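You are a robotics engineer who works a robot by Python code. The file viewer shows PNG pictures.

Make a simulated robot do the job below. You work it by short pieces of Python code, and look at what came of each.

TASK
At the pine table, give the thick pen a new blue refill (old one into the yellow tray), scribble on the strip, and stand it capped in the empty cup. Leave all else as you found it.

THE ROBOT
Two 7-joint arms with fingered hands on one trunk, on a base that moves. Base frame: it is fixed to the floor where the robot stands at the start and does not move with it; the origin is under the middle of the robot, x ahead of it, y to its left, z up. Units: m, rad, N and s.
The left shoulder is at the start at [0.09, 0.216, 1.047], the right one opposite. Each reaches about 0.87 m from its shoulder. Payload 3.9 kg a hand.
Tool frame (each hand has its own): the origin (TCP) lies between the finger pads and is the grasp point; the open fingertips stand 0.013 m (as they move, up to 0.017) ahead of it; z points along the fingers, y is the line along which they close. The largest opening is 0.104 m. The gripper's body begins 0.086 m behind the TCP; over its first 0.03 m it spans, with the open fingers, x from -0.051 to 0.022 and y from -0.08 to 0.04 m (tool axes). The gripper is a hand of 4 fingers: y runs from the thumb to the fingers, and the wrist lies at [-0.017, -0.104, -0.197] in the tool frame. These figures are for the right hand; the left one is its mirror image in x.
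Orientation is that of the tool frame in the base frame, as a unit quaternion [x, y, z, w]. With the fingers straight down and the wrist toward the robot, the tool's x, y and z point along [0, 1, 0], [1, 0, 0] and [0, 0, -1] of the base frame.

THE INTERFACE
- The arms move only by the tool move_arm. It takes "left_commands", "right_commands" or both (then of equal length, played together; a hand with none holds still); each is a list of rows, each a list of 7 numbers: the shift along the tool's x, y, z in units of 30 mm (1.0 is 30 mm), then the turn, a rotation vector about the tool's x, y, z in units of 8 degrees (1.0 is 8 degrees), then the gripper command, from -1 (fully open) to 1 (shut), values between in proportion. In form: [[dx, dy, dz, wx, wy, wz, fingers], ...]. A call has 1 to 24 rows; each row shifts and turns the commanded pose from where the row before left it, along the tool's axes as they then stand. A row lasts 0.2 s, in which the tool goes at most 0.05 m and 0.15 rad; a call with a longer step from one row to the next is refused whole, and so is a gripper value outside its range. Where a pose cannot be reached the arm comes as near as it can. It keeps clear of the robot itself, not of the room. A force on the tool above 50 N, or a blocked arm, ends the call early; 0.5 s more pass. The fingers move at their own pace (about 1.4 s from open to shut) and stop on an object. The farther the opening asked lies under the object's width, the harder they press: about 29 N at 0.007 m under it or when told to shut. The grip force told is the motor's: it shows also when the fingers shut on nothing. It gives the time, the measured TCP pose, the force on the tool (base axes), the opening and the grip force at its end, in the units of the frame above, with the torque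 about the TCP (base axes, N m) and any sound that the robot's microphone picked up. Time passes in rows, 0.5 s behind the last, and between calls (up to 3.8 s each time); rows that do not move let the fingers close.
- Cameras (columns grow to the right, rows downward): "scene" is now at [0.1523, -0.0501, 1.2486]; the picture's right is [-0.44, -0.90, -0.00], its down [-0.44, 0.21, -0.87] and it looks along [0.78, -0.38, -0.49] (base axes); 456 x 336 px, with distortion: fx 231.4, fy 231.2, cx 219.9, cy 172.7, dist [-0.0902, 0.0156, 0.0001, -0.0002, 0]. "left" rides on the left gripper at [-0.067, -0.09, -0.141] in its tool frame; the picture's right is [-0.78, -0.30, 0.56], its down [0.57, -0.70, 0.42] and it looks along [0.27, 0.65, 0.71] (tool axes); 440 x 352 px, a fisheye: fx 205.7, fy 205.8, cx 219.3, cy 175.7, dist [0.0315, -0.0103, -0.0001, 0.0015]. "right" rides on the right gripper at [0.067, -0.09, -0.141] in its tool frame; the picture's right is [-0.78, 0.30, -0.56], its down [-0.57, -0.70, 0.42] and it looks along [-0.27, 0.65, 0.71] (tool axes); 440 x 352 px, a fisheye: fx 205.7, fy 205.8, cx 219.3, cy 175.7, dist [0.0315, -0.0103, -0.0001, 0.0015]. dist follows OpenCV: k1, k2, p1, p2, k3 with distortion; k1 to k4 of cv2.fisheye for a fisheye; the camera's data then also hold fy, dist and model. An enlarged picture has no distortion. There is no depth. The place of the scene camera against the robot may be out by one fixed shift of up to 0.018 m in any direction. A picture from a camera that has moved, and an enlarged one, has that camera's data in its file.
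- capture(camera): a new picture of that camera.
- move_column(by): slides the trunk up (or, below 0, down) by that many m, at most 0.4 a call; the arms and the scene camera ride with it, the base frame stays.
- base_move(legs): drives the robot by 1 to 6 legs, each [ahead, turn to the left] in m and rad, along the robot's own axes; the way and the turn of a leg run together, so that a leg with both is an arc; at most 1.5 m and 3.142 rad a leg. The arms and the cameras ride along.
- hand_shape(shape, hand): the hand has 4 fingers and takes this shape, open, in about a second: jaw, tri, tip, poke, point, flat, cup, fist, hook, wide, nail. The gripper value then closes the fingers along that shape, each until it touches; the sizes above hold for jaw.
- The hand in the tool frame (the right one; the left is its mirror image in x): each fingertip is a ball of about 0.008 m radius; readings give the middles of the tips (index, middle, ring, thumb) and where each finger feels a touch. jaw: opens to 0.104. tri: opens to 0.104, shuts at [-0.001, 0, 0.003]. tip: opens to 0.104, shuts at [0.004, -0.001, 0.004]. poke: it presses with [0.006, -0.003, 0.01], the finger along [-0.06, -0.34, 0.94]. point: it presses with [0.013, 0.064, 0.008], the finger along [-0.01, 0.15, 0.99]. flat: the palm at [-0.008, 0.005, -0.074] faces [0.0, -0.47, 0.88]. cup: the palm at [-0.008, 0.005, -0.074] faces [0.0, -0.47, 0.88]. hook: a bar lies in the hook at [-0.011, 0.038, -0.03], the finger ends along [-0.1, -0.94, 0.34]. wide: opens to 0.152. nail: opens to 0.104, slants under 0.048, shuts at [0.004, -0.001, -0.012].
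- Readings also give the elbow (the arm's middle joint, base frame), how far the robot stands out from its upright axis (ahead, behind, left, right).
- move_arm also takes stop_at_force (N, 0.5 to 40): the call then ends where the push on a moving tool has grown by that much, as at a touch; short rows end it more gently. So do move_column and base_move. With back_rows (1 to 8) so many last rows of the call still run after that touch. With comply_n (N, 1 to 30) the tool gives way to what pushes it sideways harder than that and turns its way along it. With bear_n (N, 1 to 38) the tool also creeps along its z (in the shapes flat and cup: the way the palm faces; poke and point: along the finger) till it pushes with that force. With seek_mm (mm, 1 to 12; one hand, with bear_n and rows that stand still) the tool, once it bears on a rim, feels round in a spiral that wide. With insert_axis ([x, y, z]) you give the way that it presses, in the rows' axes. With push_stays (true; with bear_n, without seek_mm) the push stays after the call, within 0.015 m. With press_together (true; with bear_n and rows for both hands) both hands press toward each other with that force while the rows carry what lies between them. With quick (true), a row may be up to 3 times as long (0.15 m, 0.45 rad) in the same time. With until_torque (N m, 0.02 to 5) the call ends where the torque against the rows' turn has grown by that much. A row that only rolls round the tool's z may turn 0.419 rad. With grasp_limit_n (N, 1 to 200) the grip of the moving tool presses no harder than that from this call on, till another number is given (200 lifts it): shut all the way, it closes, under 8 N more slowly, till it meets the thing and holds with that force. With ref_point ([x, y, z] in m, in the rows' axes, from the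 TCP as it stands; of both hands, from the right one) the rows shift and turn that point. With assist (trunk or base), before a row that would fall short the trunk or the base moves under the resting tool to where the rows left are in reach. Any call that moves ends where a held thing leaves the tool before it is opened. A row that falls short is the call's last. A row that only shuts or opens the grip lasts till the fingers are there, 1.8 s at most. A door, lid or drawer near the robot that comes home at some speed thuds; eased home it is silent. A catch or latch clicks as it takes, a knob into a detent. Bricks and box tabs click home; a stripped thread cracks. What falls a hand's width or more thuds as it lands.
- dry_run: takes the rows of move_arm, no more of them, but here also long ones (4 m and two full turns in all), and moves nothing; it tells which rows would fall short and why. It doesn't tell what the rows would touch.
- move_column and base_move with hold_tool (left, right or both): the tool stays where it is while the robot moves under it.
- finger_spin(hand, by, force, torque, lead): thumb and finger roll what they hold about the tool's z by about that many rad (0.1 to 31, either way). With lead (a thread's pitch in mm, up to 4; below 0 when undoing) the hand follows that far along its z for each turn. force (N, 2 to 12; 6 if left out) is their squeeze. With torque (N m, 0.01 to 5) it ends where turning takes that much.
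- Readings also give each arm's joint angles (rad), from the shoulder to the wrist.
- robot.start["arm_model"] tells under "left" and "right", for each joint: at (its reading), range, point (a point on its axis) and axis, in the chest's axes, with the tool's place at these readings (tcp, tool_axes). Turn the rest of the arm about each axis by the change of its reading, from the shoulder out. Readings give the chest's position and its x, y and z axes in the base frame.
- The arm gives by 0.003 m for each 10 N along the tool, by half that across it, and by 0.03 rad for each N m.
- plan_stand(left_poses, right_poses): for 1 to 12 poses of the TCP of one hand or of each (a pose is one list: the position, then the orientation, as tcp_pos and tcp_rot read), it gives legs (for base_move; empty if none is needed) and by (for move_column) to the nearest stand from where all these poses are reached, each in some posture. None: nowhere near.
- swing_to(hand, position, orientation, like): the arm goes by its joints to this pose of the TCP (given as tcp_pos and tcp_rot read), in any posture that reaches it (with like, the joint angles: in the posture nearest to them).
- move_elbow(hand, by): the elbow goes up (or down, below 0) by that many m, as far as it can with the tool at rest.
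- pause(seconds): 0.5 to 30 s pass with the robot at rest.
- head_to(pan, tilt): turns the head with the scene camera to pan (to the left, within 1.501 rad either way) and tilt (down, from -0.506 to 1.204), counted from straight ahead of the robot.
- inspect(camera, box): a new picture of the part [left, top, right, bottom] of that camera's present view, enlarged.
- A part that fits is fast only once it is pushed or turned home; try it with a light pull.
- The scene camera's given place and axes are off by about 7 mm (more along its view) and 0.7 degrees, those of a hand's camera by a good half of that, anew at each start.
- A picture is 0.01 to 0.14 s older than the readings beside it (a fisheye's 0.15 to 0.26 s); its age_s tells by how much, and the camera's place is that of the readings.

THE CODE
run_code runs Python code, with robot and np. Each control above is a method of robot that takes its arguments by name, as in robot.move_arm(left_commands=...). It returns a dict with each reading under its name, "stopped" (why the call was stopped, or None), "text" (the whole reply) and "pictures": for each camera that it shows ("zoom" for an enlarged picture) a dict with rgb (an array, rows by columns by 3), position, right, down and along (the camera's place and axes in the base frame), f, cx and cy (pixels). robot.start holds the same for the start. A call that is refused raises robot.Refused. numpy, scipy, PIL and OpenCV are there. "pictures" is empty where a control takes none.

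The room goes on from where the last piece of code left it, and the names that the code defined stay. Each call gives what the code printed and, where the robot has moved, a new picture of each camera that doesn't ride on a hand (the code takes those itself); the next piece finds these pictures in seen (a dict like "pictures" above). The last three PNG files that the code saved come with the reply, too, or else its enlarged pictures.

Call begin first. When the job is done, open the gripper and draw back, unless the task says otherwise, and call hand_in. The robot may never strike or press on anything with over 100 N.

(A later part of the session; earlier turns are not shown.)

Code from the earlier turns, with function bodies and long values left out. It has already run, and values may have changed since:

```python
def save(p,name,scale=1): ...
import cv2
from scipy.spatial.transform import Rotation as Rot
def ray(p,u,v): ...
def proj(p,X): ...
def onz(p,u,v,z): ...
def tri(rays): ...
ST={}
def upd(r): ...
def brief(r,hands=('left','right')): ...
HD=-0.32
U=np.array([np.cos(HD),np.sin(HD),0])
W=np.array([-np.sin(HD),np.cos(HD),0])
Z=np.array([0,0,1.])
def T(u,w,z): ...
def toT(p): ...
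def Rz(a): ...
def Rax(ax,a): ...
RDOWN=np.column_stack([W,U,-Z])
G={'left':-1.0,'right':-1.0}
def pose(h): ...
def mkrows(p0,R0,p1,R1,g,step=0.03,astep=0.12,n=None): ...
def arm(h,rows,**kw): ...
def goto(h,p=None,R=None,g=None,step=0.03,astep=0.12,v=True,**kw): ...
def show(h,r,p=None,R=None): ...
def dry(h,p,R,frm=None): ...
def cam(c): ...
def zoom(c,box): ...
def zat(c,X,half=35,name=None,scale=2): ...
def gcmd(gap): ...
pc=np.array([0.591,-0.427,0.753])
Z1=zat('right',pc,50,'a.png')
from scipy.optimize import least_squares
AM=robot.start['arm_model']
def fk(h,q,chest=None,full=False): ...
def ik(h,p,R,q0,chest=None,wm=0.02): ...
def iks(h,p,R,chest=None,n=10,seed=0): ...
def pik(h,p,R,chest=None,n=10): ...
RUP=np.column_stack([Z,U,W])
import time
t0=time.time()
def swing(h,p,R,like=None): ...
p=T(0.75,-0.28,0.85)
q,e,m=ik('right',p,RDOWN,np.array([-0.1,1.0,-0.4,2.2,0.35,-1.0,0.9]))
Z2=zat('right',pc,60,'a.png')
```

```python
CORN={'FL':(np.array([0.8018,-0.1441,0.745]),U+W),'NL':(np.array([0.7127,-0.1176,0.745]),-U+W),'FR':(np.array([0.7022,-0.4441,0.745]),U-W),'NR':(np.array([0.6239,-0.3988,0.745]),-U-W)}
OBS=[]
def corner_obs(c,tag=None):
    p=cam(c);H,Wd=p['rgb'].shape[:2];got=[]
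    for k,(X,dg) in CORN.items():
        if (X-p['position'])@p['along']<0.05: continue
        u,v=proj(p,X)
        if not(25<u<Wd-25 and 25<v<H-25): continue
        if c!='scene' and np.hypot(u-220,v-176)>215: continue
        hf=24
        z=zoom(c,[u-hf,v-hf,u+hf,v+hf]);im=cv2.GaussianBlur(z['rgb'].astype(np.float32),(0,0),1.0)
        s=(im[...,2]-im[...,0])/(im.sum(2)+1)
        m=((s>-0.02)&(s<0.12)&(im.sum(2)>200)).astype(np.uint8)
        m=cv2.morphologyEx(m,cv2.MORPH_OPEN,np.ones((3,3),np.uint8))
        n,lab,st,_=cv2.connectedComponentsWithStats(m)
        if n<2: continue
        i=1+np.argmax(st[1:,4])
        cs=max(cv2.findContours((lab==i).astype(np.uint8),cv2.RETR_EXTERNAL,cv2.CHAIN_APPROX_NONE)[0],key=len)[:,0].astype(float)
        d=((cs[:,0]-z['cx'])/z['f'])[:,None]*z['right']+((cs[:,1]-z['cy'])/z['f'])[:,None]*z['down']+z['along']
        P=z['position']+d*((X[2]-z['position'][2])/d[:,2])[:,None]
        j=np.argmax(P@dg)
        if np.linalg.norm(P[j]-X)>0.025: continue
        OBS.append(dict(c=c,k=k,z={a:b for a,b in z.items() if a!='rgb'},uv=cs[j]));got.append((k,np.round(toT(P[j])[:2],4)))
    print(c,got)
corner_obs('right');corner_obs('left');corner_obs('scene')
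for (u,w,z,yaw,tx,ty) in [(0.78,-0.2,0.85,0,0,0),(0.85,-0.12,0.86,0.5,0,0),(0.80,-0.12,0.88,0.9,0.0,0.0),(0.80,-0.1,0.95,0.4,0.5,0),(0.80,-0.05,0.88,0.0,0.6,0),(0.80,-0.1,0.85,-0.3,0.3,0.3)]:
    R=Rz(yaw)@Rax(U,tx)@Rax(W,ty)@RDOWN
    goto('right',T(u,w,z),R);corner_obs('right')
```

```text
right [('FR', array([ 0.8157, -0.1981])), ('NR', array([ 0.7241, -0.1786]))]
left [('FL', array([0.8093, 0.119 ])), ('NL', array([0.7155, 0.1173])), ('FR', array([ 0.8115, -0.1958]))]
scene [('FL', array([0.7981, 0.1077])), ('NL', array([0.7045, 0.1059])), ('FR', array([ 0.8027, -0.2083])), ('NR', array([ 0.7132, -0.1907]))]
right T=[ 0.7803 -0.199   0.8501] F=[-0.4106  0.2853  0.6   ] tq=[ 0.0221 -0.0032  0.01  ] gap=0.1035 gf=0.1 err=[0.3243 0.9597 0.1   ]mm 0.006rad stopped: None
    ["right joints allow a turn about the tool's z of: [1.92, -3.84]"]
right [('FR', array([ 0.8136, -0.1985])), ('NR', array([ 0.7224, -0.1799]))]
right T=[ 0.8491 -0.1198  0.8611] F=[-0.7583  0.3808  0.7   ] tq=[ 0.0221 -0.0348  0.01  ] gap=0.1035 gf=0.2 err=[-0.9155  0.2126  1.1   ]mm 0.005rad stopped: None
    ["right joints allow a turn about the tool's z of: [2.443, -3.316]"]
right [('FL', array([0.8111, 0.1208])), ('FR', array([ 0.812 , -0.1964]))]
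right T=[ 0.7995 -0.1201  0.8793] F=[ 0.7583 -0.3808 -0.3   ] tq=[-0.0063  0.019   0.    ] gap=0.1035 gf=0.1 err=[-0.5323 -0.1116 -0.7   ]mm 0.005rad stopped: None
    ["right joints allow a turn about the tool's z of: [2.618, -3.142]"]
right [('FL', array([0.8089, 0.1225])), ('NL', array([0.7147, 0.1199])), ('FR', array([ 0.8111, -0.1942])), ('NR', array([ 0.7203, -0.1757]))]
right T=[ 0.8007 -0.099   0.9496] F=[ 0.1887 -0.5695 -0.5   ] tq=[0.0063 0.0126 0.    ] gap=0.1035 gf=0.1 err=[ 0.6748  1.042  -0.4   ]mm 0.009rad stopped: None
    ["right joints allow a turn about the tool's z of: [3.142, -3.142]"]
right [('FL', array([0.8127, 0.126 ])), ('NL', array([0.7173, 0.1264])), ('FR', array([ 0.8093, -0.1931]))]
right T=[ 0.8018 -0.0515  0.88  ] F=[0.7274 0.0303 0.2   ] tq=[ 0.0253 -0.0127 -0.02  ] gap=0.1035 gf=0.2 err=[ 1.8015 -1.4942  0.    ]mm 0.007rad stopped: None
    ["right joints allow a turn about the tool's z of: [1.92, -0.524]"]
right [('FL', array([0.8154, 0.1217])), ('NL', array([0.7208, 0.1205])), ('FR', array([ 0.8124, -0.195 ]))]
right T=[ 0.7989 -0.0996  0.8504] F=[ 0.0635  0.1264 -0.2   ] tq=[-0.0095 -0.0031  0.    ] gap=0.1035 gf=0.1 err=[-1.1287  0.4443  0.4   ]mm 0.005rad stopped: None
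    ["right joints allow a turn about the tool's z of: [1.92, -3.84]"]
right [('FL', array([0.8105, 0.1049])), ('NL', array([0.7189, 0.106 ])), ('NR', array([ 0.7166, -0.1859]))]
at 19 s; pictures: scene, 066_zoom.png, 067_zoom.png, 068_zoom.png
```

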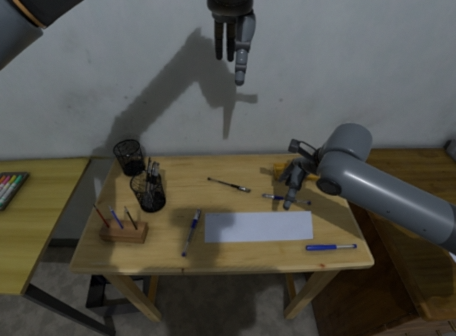

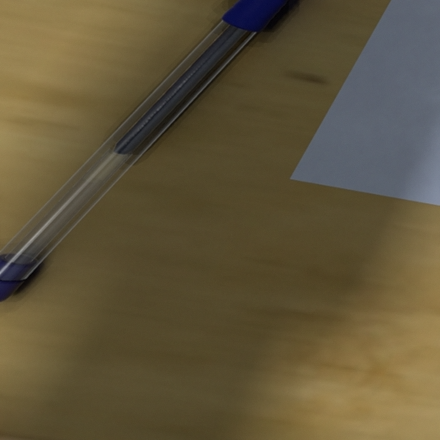

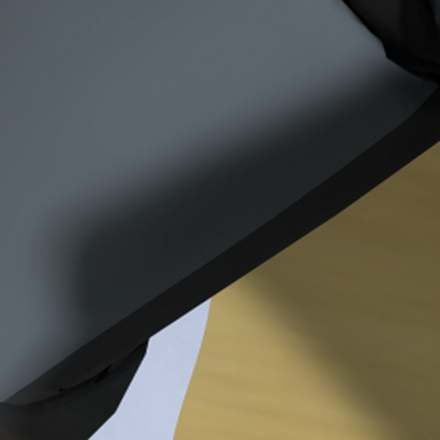

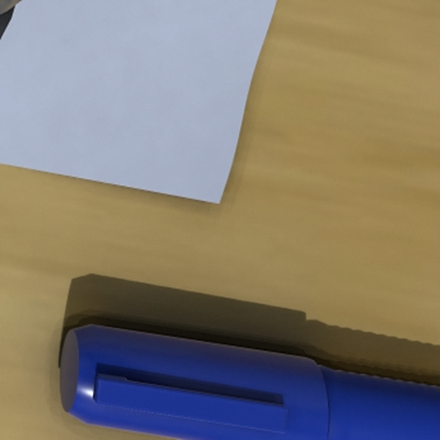

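```python
goto('right',T(0.76,-0.26,0.86),RDOWN);corner_obs('right')
for (u,w,z,yaw,tx,ty) in [(0.80,0.08,0.98,0,0,0),(0.80,0.12,0.90,0,0,0),(0.84,0.05,0.87,-0.5,0,0),(0.80,0.03,0.88,-0.9,0.0,0.0),(0.80,0.05,0.95,-0.4,-0.5,0),(0.80,0.0,0.88,0.0,-0.6,0),(0.80,0.03,0.87,0.3,-0.3,0.3),(0.78,-0.03,0.86,0.0,0,0)]:
    R=Rz(yaw)@Rax(U,tx)@Rax(W,ty)@RDOWN
    goto('left',T(u,w,z),R);corner_obs('left')
print(ST['left_joint angles'])
```

```text
right T=[ 0.7609 -0.2596  0.86  ] F=[0.2859 0.7268 0.    ] tq=[-0.019  -0.0063 -0.03  ] gap=0.1035 gf=0.0 err=[0.8966 0.3728 0.    ]mm 0.003rad stopped: None
    ["right joints allow a turn about the tool's z of: [1.92, -3.84]"]
right [('FR', array([ 0.815 , -0.1989])), ('NR', array([ 0.7238, -0.18  ]))]
left T=[0.8009 0.079  0.979 ] F=[ 0.1275  0.569  -0.5   ] tq=[ 0.019   0.0063 -0.01  ] gap=0.1039 gf=0.1 err=[ 0.8916 -0.9535 -1.    ]mm 0.004rad stopped: None
    ["left joints allow a turn about the tool's z of: [0.698, -5.585]"]
left [('FL', array([0.8077, 0.1165])), ('NL', array([0.7137, 0.1147])), ('FR', array([ 0.8098, -0.1977]))]
left T=[0.8    0.1226 0.9012] F=[-0.1584 -0.1578 -0.6   ] tq=[-0.0063 -0.0126  0.01  ] gap=0.1039 gf=0.0 err=[-0.0442  2.5611  1.2   ]mm 0.006rad stopped: None
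    ["left joints allow a turn about the tool's z of: [0.698, -5.236]"]
left [('FL', array([0.8064, 0.1175])), ('NL', array([0.7135, 0.1158]))]
left T=[0.8404 0.0479 0.8696] F=[-0.5364  0.665  -0.6   ] tq=[-0.0126  0.0063  0.02  ] gap=0.1039 gf=0.1 err=[ 0.3972 -2.1079 -0.4   ]mm 0.006rad stopped: None
    ["left joints allow a turn about the tool's z of: [0.175, -2.618]"]
left [('FL', array([0.8078, 0.1172])), ('FR', array([ 0.8102, -0.1976])), ('NR', array([ 0.7188, -0.1808]))]
left T=[0.7984 0.029  0.8794] F=[ 0.2208 -0.3482  0.2   ] tq=[0.0285 0.0094 0.    ] gap=0.1039 gf=0.1 err=[-1.5994 -0.9765 -0.6   ]mm 0.005rad stopped: None
    ["left joints allow a turn about the tool's z of: [0.0, -6.283]"]
left [('FL', array([0.8076, 0.1154])), ('NL', array([0.7134, 0.114 ])), ('FR', array([ 0.8076, -0.1996])), ('NR', array([ 0.7167, -0.182 ]))]
left T=[0.8008 0.051  0.9518] F=[-0.8549 -0.5993  0.4   ] tq=[ 0.0095  0.0031 -0.03  ] gap=0.1039 gf=0.0 err=[0.8108 0.9972 1.8   ]mm 0.004rad stopped: None
    ["left joints allow a turn about the tool's z of: [0.175, -6.283]"]
left [('FL', array([0.8095, 0.1154])), ('FR', array([ 0.8123, -0.1986])), ('NR', array([ 0.7209, -0.1823]))]
left T=[0.8004 0.0003 0.8797] F=[-0.9481  0.3179  0.1   ] tq=[-0.0126  0.0063  0.    ] gap=0.1039 gf=0.0 err=[ 0.4375  0.3064 -0.3   ]mm 0.005rad stopped: None
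    ["left joints allow a turn about the tool's z of: [0.524, -5.411]"]
left [('FL', array([0.8093, 0.1163])), ('FR', array([ 0.8117, -0.1988])), ('NR', array([ 0.7204, -0.1817]))]
left T=[0.7986 0.0296 0.871 ] F=[-0.5684  0.4437  0.3   ] tq=[-0.0063 -0.0126  0.    ] gap=0.1039 gf=0.0 err=[-1.3769 -0.376   1.    ]mm 0.003rad stopped: None
    ["left joints allow a turn about the tool's z of: [0.873, -2.269]"]
left [('NL', array([0.7128, 0.1167])), ('FR', array([ 0.809 , -0.1949])), ('NR', array([ 0.7179, -0.1781]))]
left T=[ 0.7823 -0.0298  0.858 ] F=[ 0.4735 -0.4752 -0.6   ] tq=[ 0.0033  0.0538 -0.01  ] gap=0.1039 gf=0.1 err=[ 2.2965  0.17   -2.    ]mm 0.002rad stopped: None
    ["left joints allow a turn about the tool's z of: [0.873, -1.92]"]
left [('FL', array([0.8053, 0.1171])), ('NL', array([0.7149, 0.115 ])), ('FR', array([ 0.8112, -0.198 ])), ('NR', array([ 0.7198, -0.1797]))]
[1.503, 0.513, -1.393, 1.621, -2.231, 1.363, -1.634]
at 32 s; pictures: scene, 113_zoom.png, 114_zoom.png, 115_zoom.png
```

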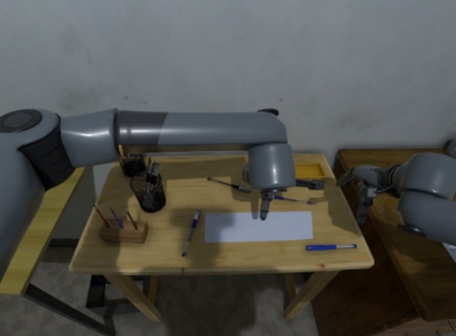

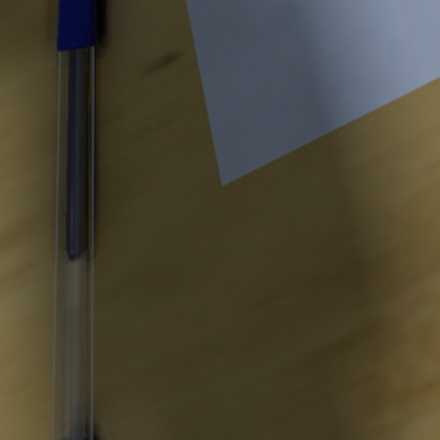

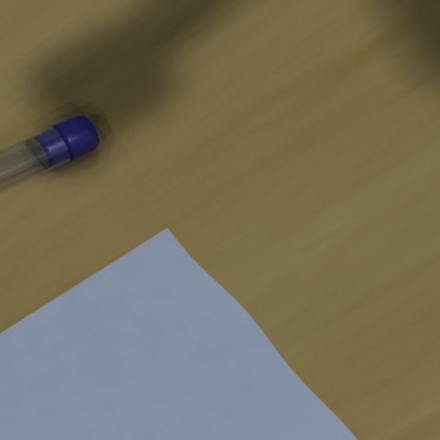

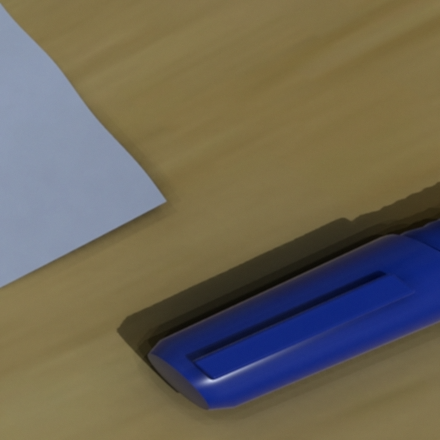

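```python
KS=list(CORN);CS=['left','right','scene']
def corr(z,x):
    Rc=np.column_stack([z['right'],z['down'],z['along']]);u_,_,v_=np.linalg.svd(Rc);Rc=u_@v_
    R2=Rc@Rot.from_rotvec(x[3:]).as_matrix();z=dict(z)
    z['position']=z['position']+Rc@x[:3];z['right'],z['down'],z['along']=R2.T
    return z
def res(x,pri=True):
    out=[]
    for o in OBS:
        i=CS.index(o['c']);z=corr(o['z'],x[6*i:6*i+6]);X=x[18+3*KS.index(o['k']):][:3]
        oo,d=ray(z,*o['uv']);v=X-oo;e=v-d*(v@d)
        out+=list(e*1000/0.5)
    if pri:
        for i,s in enumerate([1,1,2.5]): out+=list(x[6*i:6*i+3]/(0.003*s))+list(x[6*i+3:6*i+6]/(0.005*s))
    return np.array(out)
x0=np.r_[np.zeros(18),np.concatenate([CORN[k][0] for k in KS])]
s=least_squares(res,x0,loss='soft_l1',x_scale=0.001)
CAL={c:s.x[6*i:6*i+6] for i,c in enumerate(CS)};print(CAL)
for i,k in enumerate(KS): print(k,toT(s.x[18+3*i:21+3*i]))
e=np.linalg.norm(res(s.x,False).reshape(-1,3),axis=1)*0.5
print([(o['c'][0],o['k'],round(float(a),1)) for o,a in zip(OBS,e)])
print(np.sqrt(np.diag(np.linalg.inv(s.jac.T@s.jac)))*1000)
```

```text
{'left': array([-0.0013, -0.0011, -0.003 , -0.0057,  0.0023, -0.0073]), 'right': array([ 0.0004, -0.0023, -0.0042, -0.0143, -0.0025, -0.0148]), 'scene': array([-0.0035, -0.0026,  0.0012,  0.0055, -0.008 ,  0.0003])}
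FL [0.8055 0.1169 0.7455]
NL [0.7111 0.1145 0.7461]
FR [ 0.8099 -0.1992  0.7467]
NR [ 0.7181 -0.1804  0.7502]
[('r', 'FR', 0.8), ('r', 'NR', 0.9), ('l', 'FL', 0.1), ('l', 'NL', 0.4), ('l', 'FR', 0.1), ('s', 'FL', 0.1), ('s', 'NL', 0.1), ('s', 'FR', 0.1), ('s', 'NR', 0.1), ('r', 'FR', 0.5), ('r', 'NR', 0.6), ('r', 'FL', 0.4), ('r', 'FR', 1.8), ('r', 'FL', 0.9), ('r', 'NL', 1.4), ('r', 'FR', 0.3), ('r', 'NR', 0.2), ('r', 'FL', 2.7), ('r', 'NL', 4.1), ('r', 'FR', 2.5), ('r', 'FL', 3.4), ('r', 'NL', 3.7), ('r', 'FR', 0.7), ('r', 'FL', 9.4), ('r', 'NL', 6.9), ('r', 'NR', 7.9), ('r', 'FR', 0.2), ('r', 'NR', 0.5), ('l', 'FL', 1.4), ('l', 'NL', 1.5), ('l', 'FR', 1.1), ('l', 'FL', 0.8), ('l', 'NL', 0.1), ('l', 'FL', 0.9), ('l', 'FR', 0.1), ('l', 'NR', 0.0), ('l', 'FL', 0.2), ('l', 'NL', 0.6), ('l', 'FR', 2.4), ('l', 'NR', 2.3), ('l', 'FL', 1.1), ('l', 'FR', 1.1), ('l', 'NR', 1.0), ('l', 'FL', 0.9), ('l', 'FR', 0.3), ('l', 'NR', 0.3), ('l', 'NL', 2.1), ('l', 'FR', 2.2), ('l', 'NR', 1.8), ('l', 'FL', 2.9), ('l', 'NL', 0.6), ('l', 'FR', 0.9), ('l', 'NR', 0.5)]
[0.5952 0.6082 0.6526 1.5729 1.6145 1.3464 1.1657 1.2134 0.7393 3.6713
 3.454  2.2797 4.8578 4.7674 2.219  7.1963 6.794  2.9368 0.5608 0.4728
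 1.1399 0.4712 0.5343 1.0241 0.4575 0.5624 0.7991 0.4338 0.5417 0.8385]
at 32 s; pictures: none, as the robot has not moved
```

```python
def rest(s=0.7): return upd(robot.pause(seconds=s))
OBS.clear()
rest();corner_obs('scene');corner_obs('right');corner_obs('left')
for (u,w,z,yaw,tx,ty) in [(0.80,0.03,0.87,0.3,-0.3,0.3),(0.80,0.0,0.88,0.0,-0.6,0),(0.80,0.05,0.95,-0.4,-0.5,0),(0.80,0.03,0.88,-0.9,0.0,0.0),(0.84,0.05,0.87,-0.5,0,0),(0.80,0.12,0.90,0,0,0),(0.76,0.22,1.02,0,0,0)]:
    R=Rz(yaw)@Rax(U,tx)@Rax(W,ty)@RDOWN
    goto('left',T(u,w,z),R,v=False);a=pose('left')[0];rest();print((pose('left')[0]-a)*1000,end=' ');corner_obs('left')
for (u,w,z,yaw,tx,ty) in [(0.78,-0.2,0.85,0,0,0),(0.85,-0.12,0.86,0.5,0,0),(0.80,-0.12,0.88,0.9,0.0,0.0),(0.80,-0.1,0.95,0.4,0.5,0),(0.80,-0.05,0.88,0.0,0.6,0),(0.80,-0.1,0.85,-0.3,0.3,0.3),(0.76,-0.24,0.84,0.3,0,0)]:
    R=Rz(yaw)@Rax(U,tx)@Rax(W,ty)@RDOWN
    goto('right',T(u,w,z),R,v=False);a=pose('right')[0];rest();print((pose('right')[0]-a)*1000,end=' ');corner_obs('right')
s=least_squares(res,x0,loss='soft_l1',x_scale=0.001)
CAL={c:s.x[6*i:6*i+6] for i,c in enumerate(CS)};print(CAL)
for i,k in enumerate(KS): print(k,toT(s.x[18+3*i:21+3*i]))
e=np.linalg.norm(res(s.x,False).reshape(-1,3),axis=1)*0.5
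print([(o['c'][0],o['k'],round(float(a),1)) for o,a in zip(OBS,e)])
Z3=zat('right',pc,70,'a.png')
```

```text
scene [('FL', array([0.7981, 0.1078])), ('NL', array([0.7044, 0.1056])), ('FR', array([ 0.8027, -0.2084])), ('NR', array([ 0.7137, -0.1911]))]
right [('FR', array([ 0.8133, -0.199 ])), ('NR', array([ 0.7226, -0.1798]))]
left [('FL', array([0.8039, 0.1166])), ('NL', array([0.7136, 0.1147])), ('FR', array([ 0.8092, -0.1977])), ('NR', array([ 0.7184, -0.1797]))]
[ 0.1 -1.3 -0.9] left [('NL', array([0.7152, 0.1163])), ('FR', array([ 0.8111, -0.1965])), ('NR', array([ 0.7196, -0.1793]))]
[ 0.1 -0.2 -0.4] left [('FL', array([0.8089, 0.1176])), ('FR', array([ 0.8109, -0.1973])), ('NR', array([ 0.7198, -0.1803]))]
[-1.8  0.4 -0.1] left [('FL', array([0.8086, 0.1156])), ('FR', array([ 0.8108, -0.1993])), ('NR', array([ 0.7201, -0.1825]))]
[-0.2  0.6 -0.7] left [('FL', array([0.8069, 0.1173])), ('NL', array([0.713 , 0.1148])), ('FR', array([ 0.81  , -0.1979])), ('NR', array([ 0.7186, -0.1809]))]
[-0.1  0.2  0. ] left [('FL', array([0.8086, 0.1166])), ('FR', array([ 0.8107, -0.1964])), ('NR', array([ 0.72, -0.18]))]
[ 0.4 -0.5  0.1] left [('FL', array([0.8093, 0.1171])), ('NL', array([0.7151, 0.1156]))]
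[-0.2  0.   0. ] left [('FL', array([0.8075, 0.1175])), ('NL', array([0.7138, 0.1163]))]
[ 0.2 -0.3  0.5] right [('FR', array([ 0.8144, -0.1966])), ('NR', array([ 0.7231, -0.178 ]))]
[0.  0.  0.1] right [('FL', array([0.8115, 0.1216])), ('FR', array([ 0.8127, -0.1949]))]
[ 0.3  0.  -0.1] right [('FL', array([0.8104, 0.1214])), ('NL', array([0.7164, 0.1192])), ('FR', array([ 0.8108, -0.1948])), ('NR', array([ 0.7203, -0.1758]))]
[ 0.4  0.  -0.3] right [('FL', array([0.8134, 0.1215])), ('NL', array([0.7193, 0.1201])), ('FR', array([ 0.8138, -0.1952]))]
[-0.1 -0.4  0.1] right [('FL', array([0.8135, 0.1199])), ('NL', array([0.7189, 0.1179])), ('FR', array([ 0.8136, -0.1971]))]
[0.1 0.2 0.4] right [('FL', array([0.8132, 0.1187])), ('NL', array([0.7194, 0.1168])), ('NR', array([ 0.7224, -0.1778]))]
[ 0.1 -0.1 -0.1] right [('FL', array([0.8134, 0.1207])), ('FR', array([ 0.8143, -0.1961])), ('NR', array([ 0.723 , -0.1764]))]
{'left': array([-0.0009, -0.0006, -0.0009, -0.003 ,  0.0014,  0.0013]), 'right': array([ 0.0007,  0.0031, -0.0024, -0.0015, -0.0038, -0.0035]), 'scene': array([-0.0058, -0.0003,  0.0017,  0.0101, -0.0048,  0.0111])}
FL [0.8081 0.1182 0.7447]
NL [0.7138 0.1168 0.7438]
FR [ 0.8108 -0.1992  0.7424]
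NR [ 0.7187 -0.1797  0.7457]
[('s', 'FL', 0.2), ('s', 'NL', 0.1), ('s', 'FR', 0.3), ('s', 'NR', 0.3), ('r', 'FR', 1.2), ('r', 'NR', 1.8), ('l', 'FL', 4.1), ('l', 'NL', 0.9), ('l', 'FR', 0.7), ('l', 'NR', 1.0), ('l', 'NL', 1.1), ('l', 'FR', 0.6), ('l', 'NR', 0.5), ('l', 'FL', 0.9), ('l', 'FR', 0.3), ('l', 'NR', 0.3), ('l', 'FL', 1.4), ('l', 'FR', 1.1), ('l', 'NR', 1.2), ('l', 'FL', 0.8), ('l', 'NL', 1.0), ('l', 'FR', 0.5), ('l', 'NR', 0.4), ('l', 'FL', 0.6), ('l', 'FR', 0.6), ('l', 'NR', 0.8), ('l', 'FL', 0.8), ('l', 'NL', 0.5), ('l', 'FL', 1.6), ('l', 'NL', 1.0), ('r', 'FR', 0.8), ('r', 'NR', 0.1), ('r', 'FL', 0.5), ('r', 'FR', 0.4), ('r', 'FL', 1.0), ('r', 'NL', 1.0), ('r', 'FR', 0.6), ('r', 'NR', 0.8), ('r', 'FL', 0.7), ('r', 'NL', 0.9), ('r', 'FR', 0.8), ('r', 'FL', 0.3), ('r', 'NL', 0.2), ('r', 'FR', 0.2), ('r', 'FL', 0.9), ('r', 'NL', 0.8), ('r', 'NR', 0.9), ('r', 'FL', 0.3), ('r', 'FR', 1.3), ('r', 'NR', 0.6)]
at 62 s; pictures: scene, a.png
```

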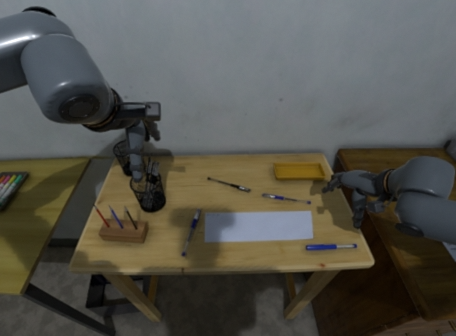

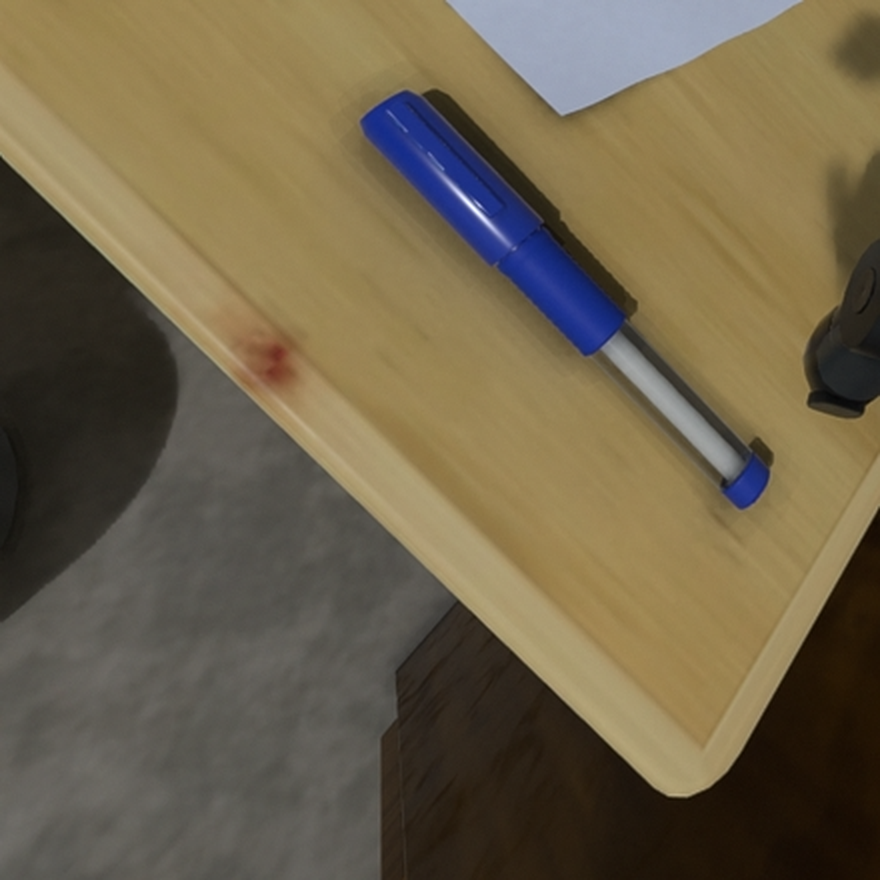

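```python
_cam,_zoom=cam,zoom
def cam(c): return corr(_cam(c),CAL[c])
def zoom(c,box): return corr(_zoom(c,box),CAL[c])
Z3c=corr(Z3,CAL['right'])
ZT=0.744
def px(z,u,v,s=2): return ray(z,(u+.5)/s-.5,(v+.5)/s-.5)
def pz(z,u,v,h,s=2):
    o,d=px(z,u,v,s);return toT(o+d*(h-o[2])/d[2])
P={}
for k,(u,v) in dict(capend=(385,110),m1=(497,264),m2=(543,226),g1=(588,355),g2=(627,320),p1=(724,493),p2=(755,455),e1=(745,508),e2=(770,476)).items():
    P[k]=pz(Z3c,u,v,ZT+0.008);print(k,P[k])
for a,b in (('m1','m2'),('g1','g2'),('p1','p2')): print(a,np.linalg.norm(P[a]-P[b]),(P[a]+P[b])/2)
Z2c=corr(Z2,CAL['right'])
for k,(u,v) in dict(capend=(258,190),m=(488,291),g=(623,355),p=(805,443)).items(): print(k,pz(Z2c,u,v,ZT+0.008))
```

```text
capend [ 0.6884 -0.1528  0.752 ]
m1 [ 0.6833 -0.2002  0.752 ]
m2 [ 0.696  -0.2003  0.752 ]
g1 [ 0.684  -0.2326  0.752 ]
g2 [ 0.6953 -0.2335  0.752 ]
p1 [ 0.6848 -0.283   0.752 ]
p2 [ 0.6955 -0.2837  0.752 ]
e1 [ 0.6859 -0.29    0.752 ]
e2 [ 0.6947 -0.2906  0.752 ]
m1 0.012665922184656791 [ 0.6897 -0.2003  0.752 ]
g1 0.011306367654789987 [ 0.6897 -0.233   0.752 ]
p1 0.010707445786675311 [ 0.6902 -0.2833  0.752 ]
capend [ 0.6877 -0.1523  0.752 ]
m [ 0.6895 -0.2008  0.752 ]
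g [ 0.6898 -0.2338  0.752 ]
p [ 0.69   -0.2837  0.752 ]
at 62 s; pictures: none, as the robot has not moved
```

```python
def shape(h,s):
    r=upd(robot.hand_shape(shape=s,hand=h));G[h]=-1.0;print(h,s,r[h+'_fingertips'],r[h+'_finger_gap']);return r
def grip(h,g,**kw):
    r=arm(h,[[0,0,0,0,0,0,float(g)]],**kw);show(h,r);print('    tips',r[h+'_fingertips']);return r
shape('right','tri');shape('left','tip')
for gp in (0.035,0.011):
    grip('right',gcmd(gp));grip('left',gcmd(gp))
rest()
save(cam('right'),'a.png',2);save(cam('left'),'b.png',2)
zat('scene',pose('left')[0]+[0,0,0.04],45,'c.png');
```

```text
right tri [[0.0117, 0.0584, 0.0026], [-0.0111, 0.0599, 0.0038], [-0.03, -0.0067, -0.051], [0.0004, -0.06, 0.0003]] 0.1038
left tip [[-0.0122, 0.0584, 0.002], [0.011, -0.0038, -0.0415], [0.03, -0.0083, -0.0496], [-0.0005, -0.0602, 0.0008]] 0.0981
right T=[ 0.759  -0.2402  0.8395] F=[-0.3477  0.0955 -0.7   ] tq=[-0.0063  0.019  -0.03  ] gap=0.0336 gf=0.0 stopped: None
    ["right joints allow a turn about the tool's z of: [2.269, -3.491]"]
    tips [[0.0096, 0.0237, 0.0046], [-0.0109, 0.0239, 0.004], [-0.0302, -0.0072, -0.054], [-0.0007, -0.0248, 0.0031]]
left T=[0.7588 0.2206 1.0184] F=[-0.191  -0.6954  0.3   ] tq=[-0.0095 -0.0031  0.02  ] gap=0.0337 gf=0.1 stopped: None
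    ["left joints allow a turn about the tool's z of: [0.524, -5.585]"]
    tips [[-0.0086, 0.0236, 0.004], [0.011, -0.0028, -0.046], [0.0305, -0.0071, -0.0542], [-0.0009, -0.0262, 0.0028]]
right T=[ 0.759  -0.2402  0.8395] F=[ 0.5066  0.3786 -0.6   ] tq=[0.0222 0.0284 0.03  ] gap=0.01 gf=0.1 stopped: None
    ["right joints allow a turn about the tool's z of: [2.269, -3.491]"]
    tips [[0.008, 0.0117, 0.0033], [-0.0107, 0.0105, 0.0029], [-0.0304, -0.0072, -0.0547], [0.0012, -0.0088, 0.0015]]
left T=[0.7588 0.2206 1.0184] F=[ 0.473  -0.7914  0.2   ] tq=[-0.0221  0.0032  0.02  ] gap=0.0085 gf=0.0 stopped: None
    ["left joints allow a turn about the tool's z of: [0.524, -5.585]"]
    tips [[-0.0072, 0.0085, 0.0025], [0.011, -0.0039, -0.0469], [0.0299, -0.0078, -0.0547], [-0.0012, -0.0091, 0.0023]]
at 71 s; pictures: scene, a.png, b.png, c.png
```

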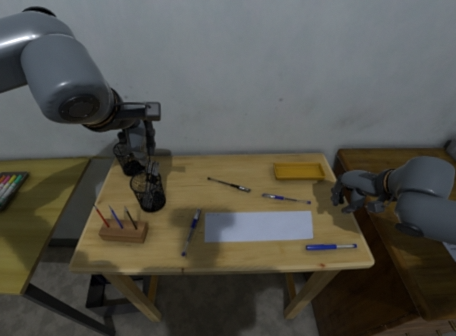

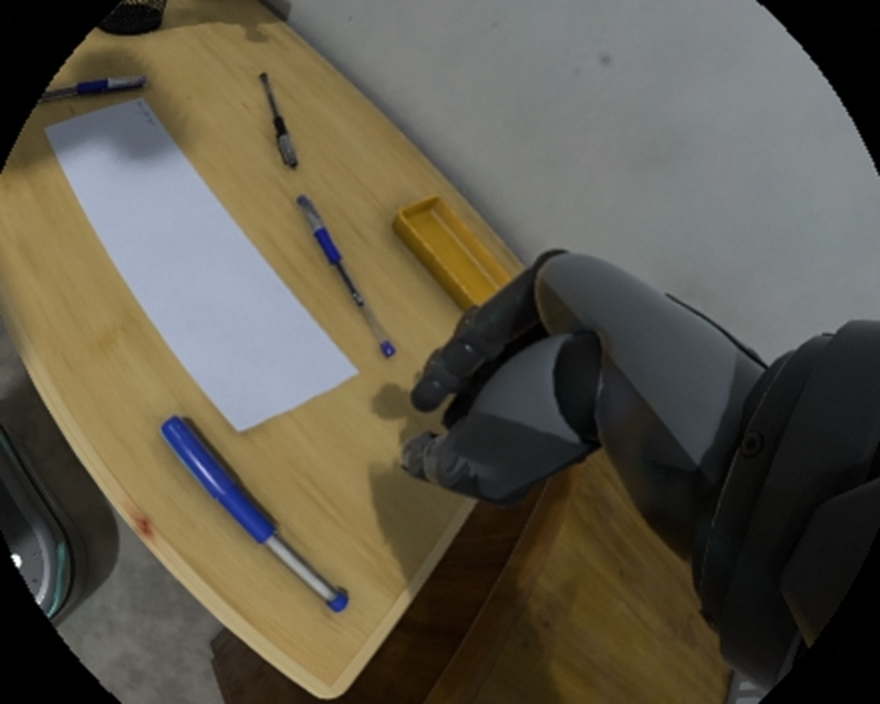

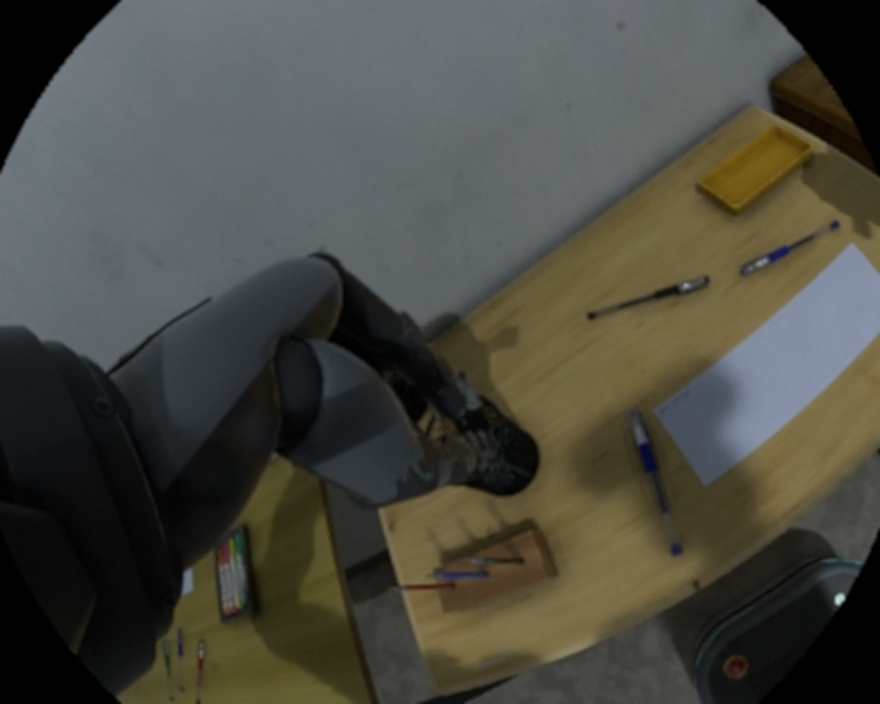

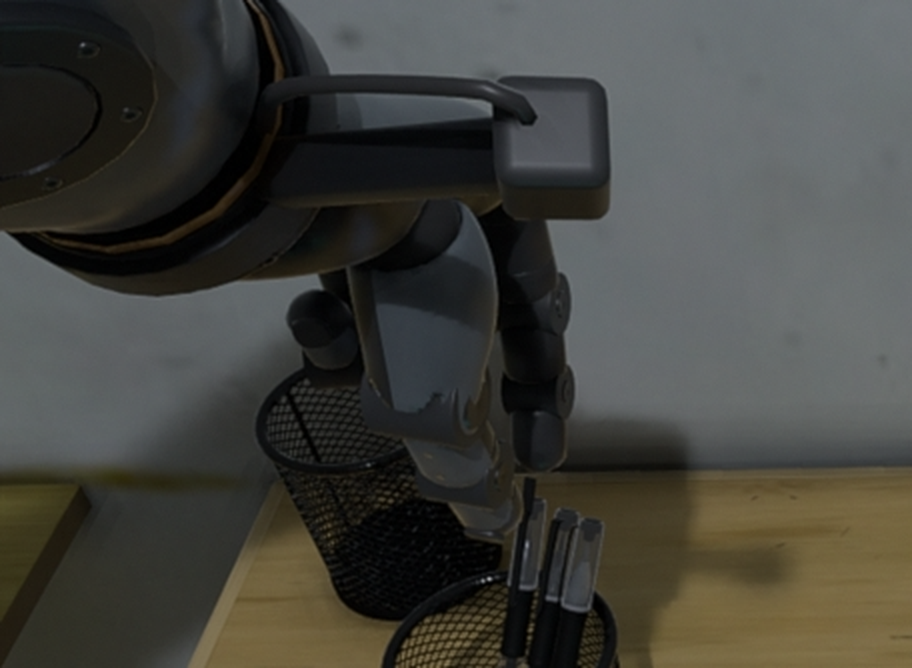

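```python
r=rest();print(r['right_fingertips'],r['right_finger_gap'],r['left_fingertips'],r['left_finger_gap'])
PG=T(0.6898,-0.2185,0.785)
goto('right',PG+[0,0,0.03],RDOWN,g=gcmd(0.024));goto('right',PG,RDOWN);r=rest();goto('right',PG,RDOWN);r=rest();show('right',r,PG,RDOWN)
print(r['right_fingertips'],r['right_finger_gap'],ST['right_joint angles'])
zat('right',PG-[0,0,0.025],50,'a.png');zat('scene',PG-[0,0,0.015],35,'b.png');
```

```text
[[0.008, 0.0129, 0.004], [-0.0113, 0.0131, 0.0038], [-0.0303, -0.0063, -0.0541], [0.0003, -0.0142, 0.0038]] 0.01 [[-0.008, 0.012, 0.0046], [0.0108, -0.0028, -0.0462], [0.0293, -0.0076, -0.0541], [-0.0004, -0.0139, 0.0027]] 0.0072
right T=[ 0.6898 -0.2183  0.8161] F=[ 0.4437  0.5684 -0.1   ] tq=[-0.0221  0.0032 -0.02  ] gap=0.023 gf=0.1 err=[-0.014   0.2018  1.1   ]mm 0.005rad stopped: None
    ["right joints allow a turn about the tool's z of: [1.745, -0.524]"]
right T=[ 0.6897 -0.2195  0.7837] F=[-0.4735  0.4752 -1.3   ] tq=[-0.0094  0.0285 -0.02  ] gap=0.023 gf=0.0 err=[-0.1426 -0.9996 -1.3   ]mm 0.003rad stopped: None
    ["right joints allow a turn about the tool's z of: [1.745, -0.524]"]
right T=[ 0.6906 -0.2189  0.7847] F=[ 0.1253 -0.6959  0.3   ] tq=[-0.0157  0.0475 -0.06  ] gap=0.023 gf=0.0 err=[ 0.8072 -0.3689 -0.3   ]mm 0.007rad stopped: None
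    ["right joints allow a turn about the tool's z of: [1.745, -0.524]"]
right T=[ 0.6906 -0.2188  0.7847] F=[ 0.3471 -0.4117  0.6   ] tq=[ 0.0221 -0.0032 -0.01  ] gap=0.023 gf=0.1 err=[ 0.7758 -0.2739 -0.3   ]mm 0.007rad stopped: None
[[0.0083, 0.0187, 0.0035], [-0.0101, 0.0201, 0.0038], [-0.0303, -0.0063, -0.0541], [-0.0004, -0.0211, 0.0033]] 0.023 [-0.016, 1.665, -0.705, 2.424, 0.283, -0.796, 1.445]
at 76 s; pictures: scene, a.png, b.png
```

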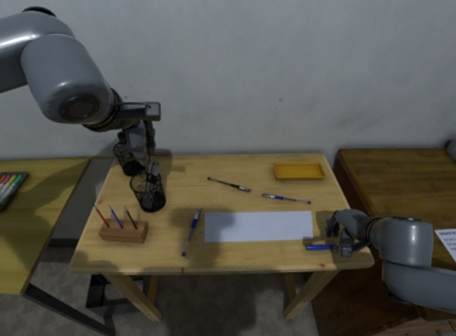

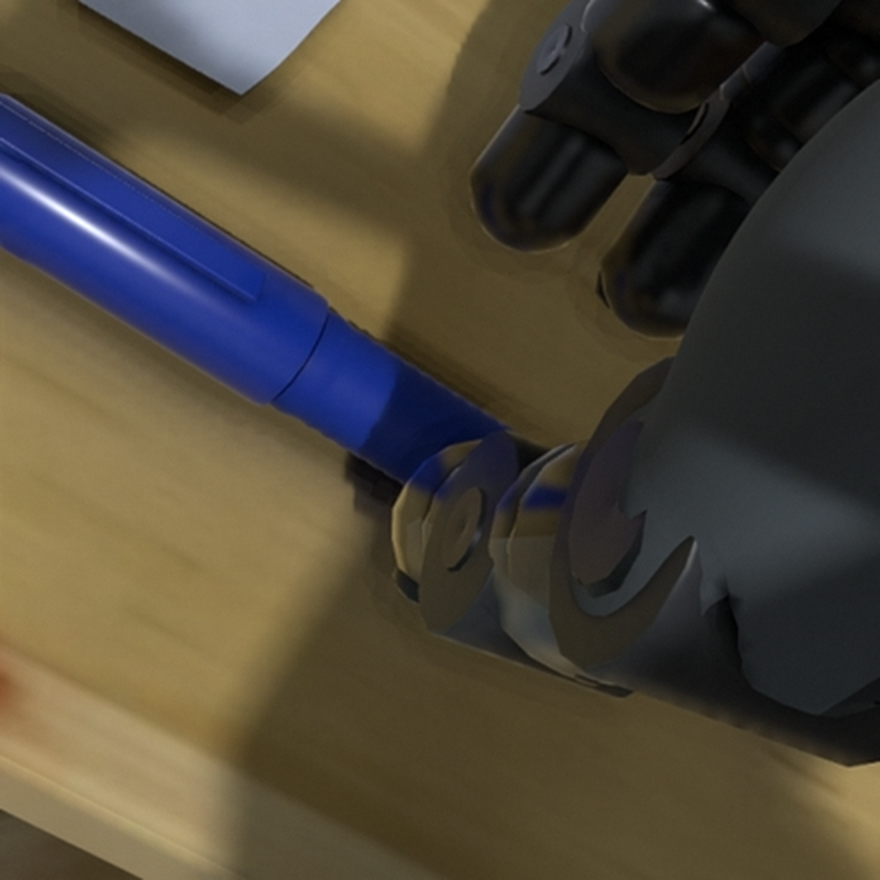

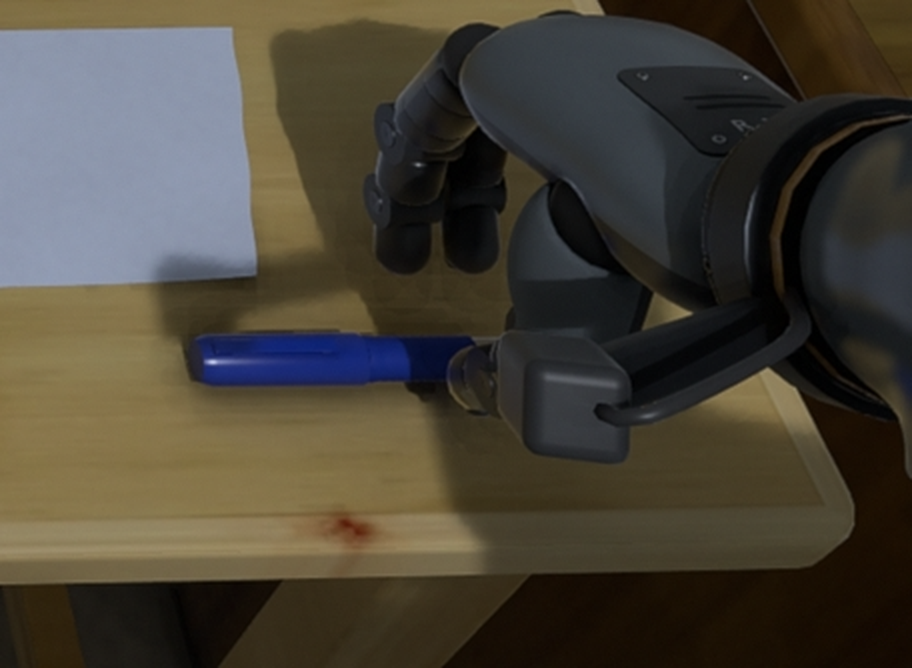

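```python
r=goto('right',T(0.6900,-0.2185,0.762),RDOWN,step=0.008)
r=goto('right',T(0.6900,-0.2185,0.750),RDOWN,step=0.001,stop_at_force=2.5)
r=rest();show('right',r);print(r['text'])
zat('right',pose('right')[0],45,'a.png');
```

```text
right T=[ 0.6895 -0.219   0.7617] F=[-0.41    0.6016 -0.1   ] tq=[-0.0379  0.019   0.    ] gap=0.023 gf=0.1 err=[-0.4999 -0.525  -0.3   ]mm 0.005rad stopped: None
    ["right joints allow a turn about the tool's z of: [1.745, -0.524]"]
right T=[ 0.6886 -0.2174  0.7585] F=[ 0.0309 -0.4112 -0.4   ] tq=[-0.0538  0.0033  0.01  ] gap=0.0242 gf=0.0 err=[-1.3509  1.0892  8.5   ]mm 0.005rad stopped: stopped in row 7 (right hand): the force on the tool changed by as much as was asked; the commanded pose now lies on the row's line, as far along as the tool got
    ["right joints allow a turn about the tool's z of: [1.745, -0.524]", "stopped in row 7 (right hand): the force on the tool changed by as much as was asked; the commanded pose now lies on the row's line, as far along as the tool got", 'right_touch: [-, -, -, [0.0053, -0.025, 0.0123]]']
right T=[ 0.6886 -0.2174  0.7585] F=[ 0.8538 -0.0331  1.5   ] tq=[-0.0094  0.0285  0.01  ] gap=0.0242 gf=0.0 stopped: None
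    ['right_touch: [-, -, -, [0.0042, -0.0255, 0.0127]]']
time: 79.4
left_tcp_pos: [0.7897, -0.0293, 1.0185]
left_tcp_rot: [0.81, 0.587, 0.001, 0.001]
left_contact_force: [1.1, 0.7, -0.7]
left_mean force: [-0.22, 0.05, 0.15]
left_torque: [-0.01, -0.02, 0.01]
left_finger_gap: 0.0072
left_grip_force: 0.1
left_shape: tip
left_fingertips: [[-0.008, 0.012, 0.0046], [0.0108, -0.0028, -0.0462], [0.0293, -0.0076, -0.0541], [-0.0004, -0.0139, 0.0027]]
left_joint angles: [1.511, 1.51, -1.178, 2.122, -1.778, 1.265, -2.103]
left_elbow: [0.6203, 0.3532, 1.2188]
right_tcp_pos: [0.5853, -0.423, 0.7585]
right_tcp_rot: [0.809, 0.587, 0.0, 0.0]
right_contact_force: [0.8, -0.3, 1.5]
right_mean force: [-0.34, -0.1, 0.67]
right_torque: [0.0, 0.03, 0.01]
right_finger_gap: 0.0242
right_grip_force: 0.0
right_shape: tri
right_fingertips: [[0.0089, 0.0196, 0.0042], [-0.0101, 0.0201, 0.0038], [-0.0303, -0.0063, -0.0541], [-0.0004, -0.0211, 0.0033]]
right_touch: [-, -, -, [0.0042, -0.0255, 0.0127]]
right_joint angles: [-0.021, 1.567, -0.75, 2.363, 0.216, -0.799, 1.41]
right_elbow: [0.1881, -0.5329, 1.0993]
trunk travel left (down, up): [-0.574, 0.366]
robot x, y, heading: [0.2676, -0.0176, -0.321]
stands out: [0.541, 0.239, 0.538, 0.58]
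chest position: [0.2676, -0.0173, 1.1209]
chest axes: [[0.949, -0.3152, -0.0001], [0.3152, 0.949, 0.0], [0.0, 0.0, 1.0]]
head pan, tilt: [-0.002, 0.798]
at 79 s; pictures: scene, a.png
```

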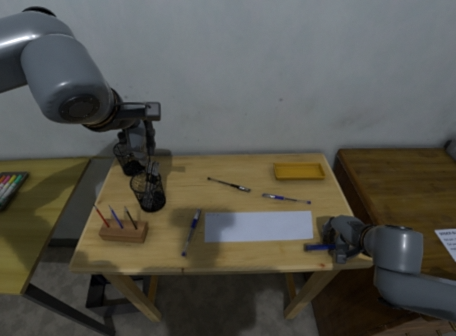

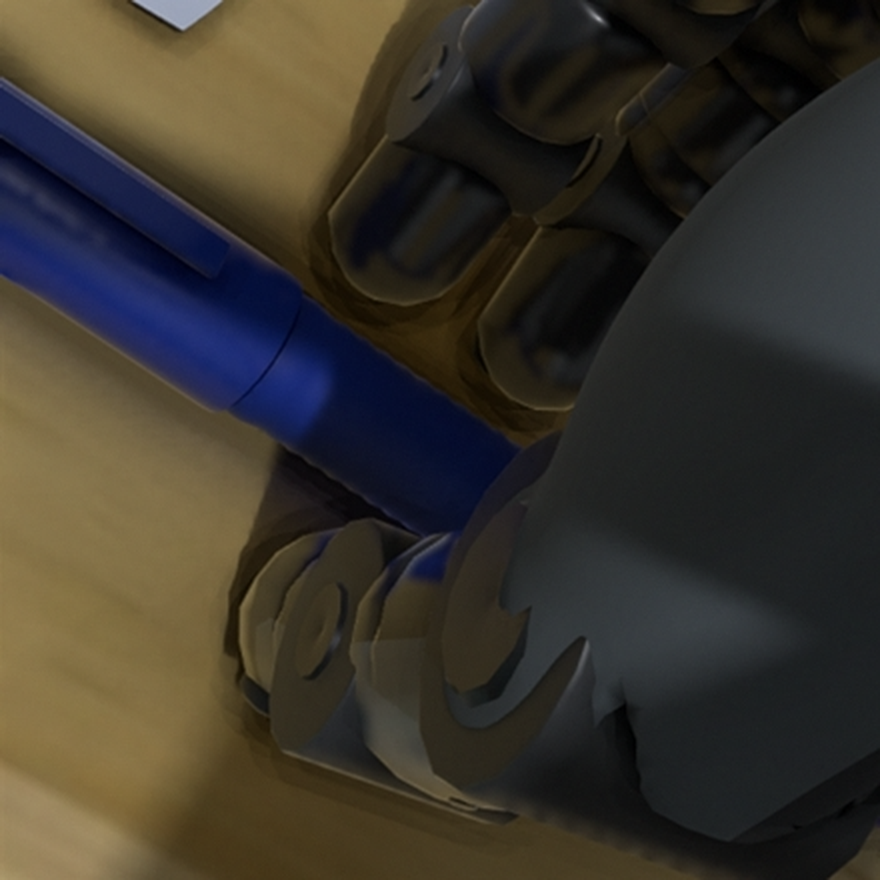

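```python
ZT=0.7455
r=arm('right',[[0,0,0,0,0,0,G['right']]]*3,bear_n=3);show('right',r)
r=arm('right',[[0,0,0,0,0,0,1.0]]*3,bear_n=3,grasp_limit_n=18);show('right',r);print(r['right_fingertips'])
r=rest();show('right',r);print(r['right_fingertips'])
zat('right',pose('right')[0],45,'a.png');
r=goto('right',pose('right')[0]+[0,0,0.024],step=0.006);r=rest();show('right',r);print(r['right_fingertips'])
zat('right',pose('right')[0],70,'b.png');zat('scene',pose('right')[0],35,'c.png');
```

```text
right T=[ 0.6885 -0.2172  0.7584] F=[-0.9503 -0.947   3.4   ] tq=[0.057  0.0505 0.01  ] gap=0.0235 gf=0.1 stopped: None
    ["right joints allow a turn about the tool's z of: [1.745, -0.524]", 'right_touch: [[0.013, 0.0203, 0.0136], -, -, [0.0041, -0.0242, 0.0131]]']
right T=[ 0.6884 -0.217   0.7586] F=[-1.3924 -0.5668  3.6   ] tq=[0.0096 0.0664 0.03  ] gap=0.005 gf=18.0 stopped: None
    ["right joints allow a turn about the tool's z of: [1.745, -0.524]", 'right_touch: [[0.0076, 0.0038, 0.0038], [-0.0105, 0.0055, 0.004], -, [0.0002, -0.0098, 0.0065]]']
[[0.0084, 0.0104, 0.0045], [-0.0112, 0.0103, 0.0039], [-0.03, -0.0069, -0.0552], [-0.0006, -0.0146, 0.0037]]
right T=[ 0.6899 -0.2161  0.7578] F=[-1.3913  0.0657  2.6   ] tq=[-0.0348  0.0095 -0.01  ] gap=0.0043 gf=18.5 stopped: None
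    ['right_touch: [[0.007, 0.0041, 0.0036], [-0.0105, 0.0052, 0.0041], -, [-0.0002, -0.0073, 0.0052]]']
[[0.0081, 0.0095, 0.0037], [-0.0112, 0.0103, 0.0039], [-0.0301, -0.0067, -0.061], [-0.0015, -0.0127, 0.0022]]
right T=[ 0.6893 -0.2188  0.7808] F=[-0.0022 -1.2649 -0.4   ] tq=[-0.0063 -0.0126 -0.01  ] gap=0.0036 gf=18.2 err=[-0.6054 -2.6236 -1.    ]mm 0.000rad stopped: None
    ["right joints allow a turn about the tool's z of: [1.745, -0.524]", 'right_touch: [[0.0067, 0.0043, 0.0054], [-0.0109, 0.0034, 0.0054], -, [-0.001, -0.0062, 0.0057]]']
right T=[ 0.6893 -0.2189  0.7809] F=[ 0.3162 -0.0006  0.5   ] tq=[ 0.0348  0.0221 -0.04  ] gap=0.0034 gf=18.0 stopped: None
    ['right_touch: [[0.0079, 0.0042, 0.0055], [-0.0114, 0.0035, 0.0048], -, [0.0003, -0.0056, 0.0052]]']
[[0.0076, 0.0094, 0.0041], [-0.0117, 0.0085, 0.0034], [-0.0304, -0.0038, -0.0652], [-0.0001, -0.0103, 0.003]]
at 84 s; pictures: scene, a.png, b.png, c.png
```

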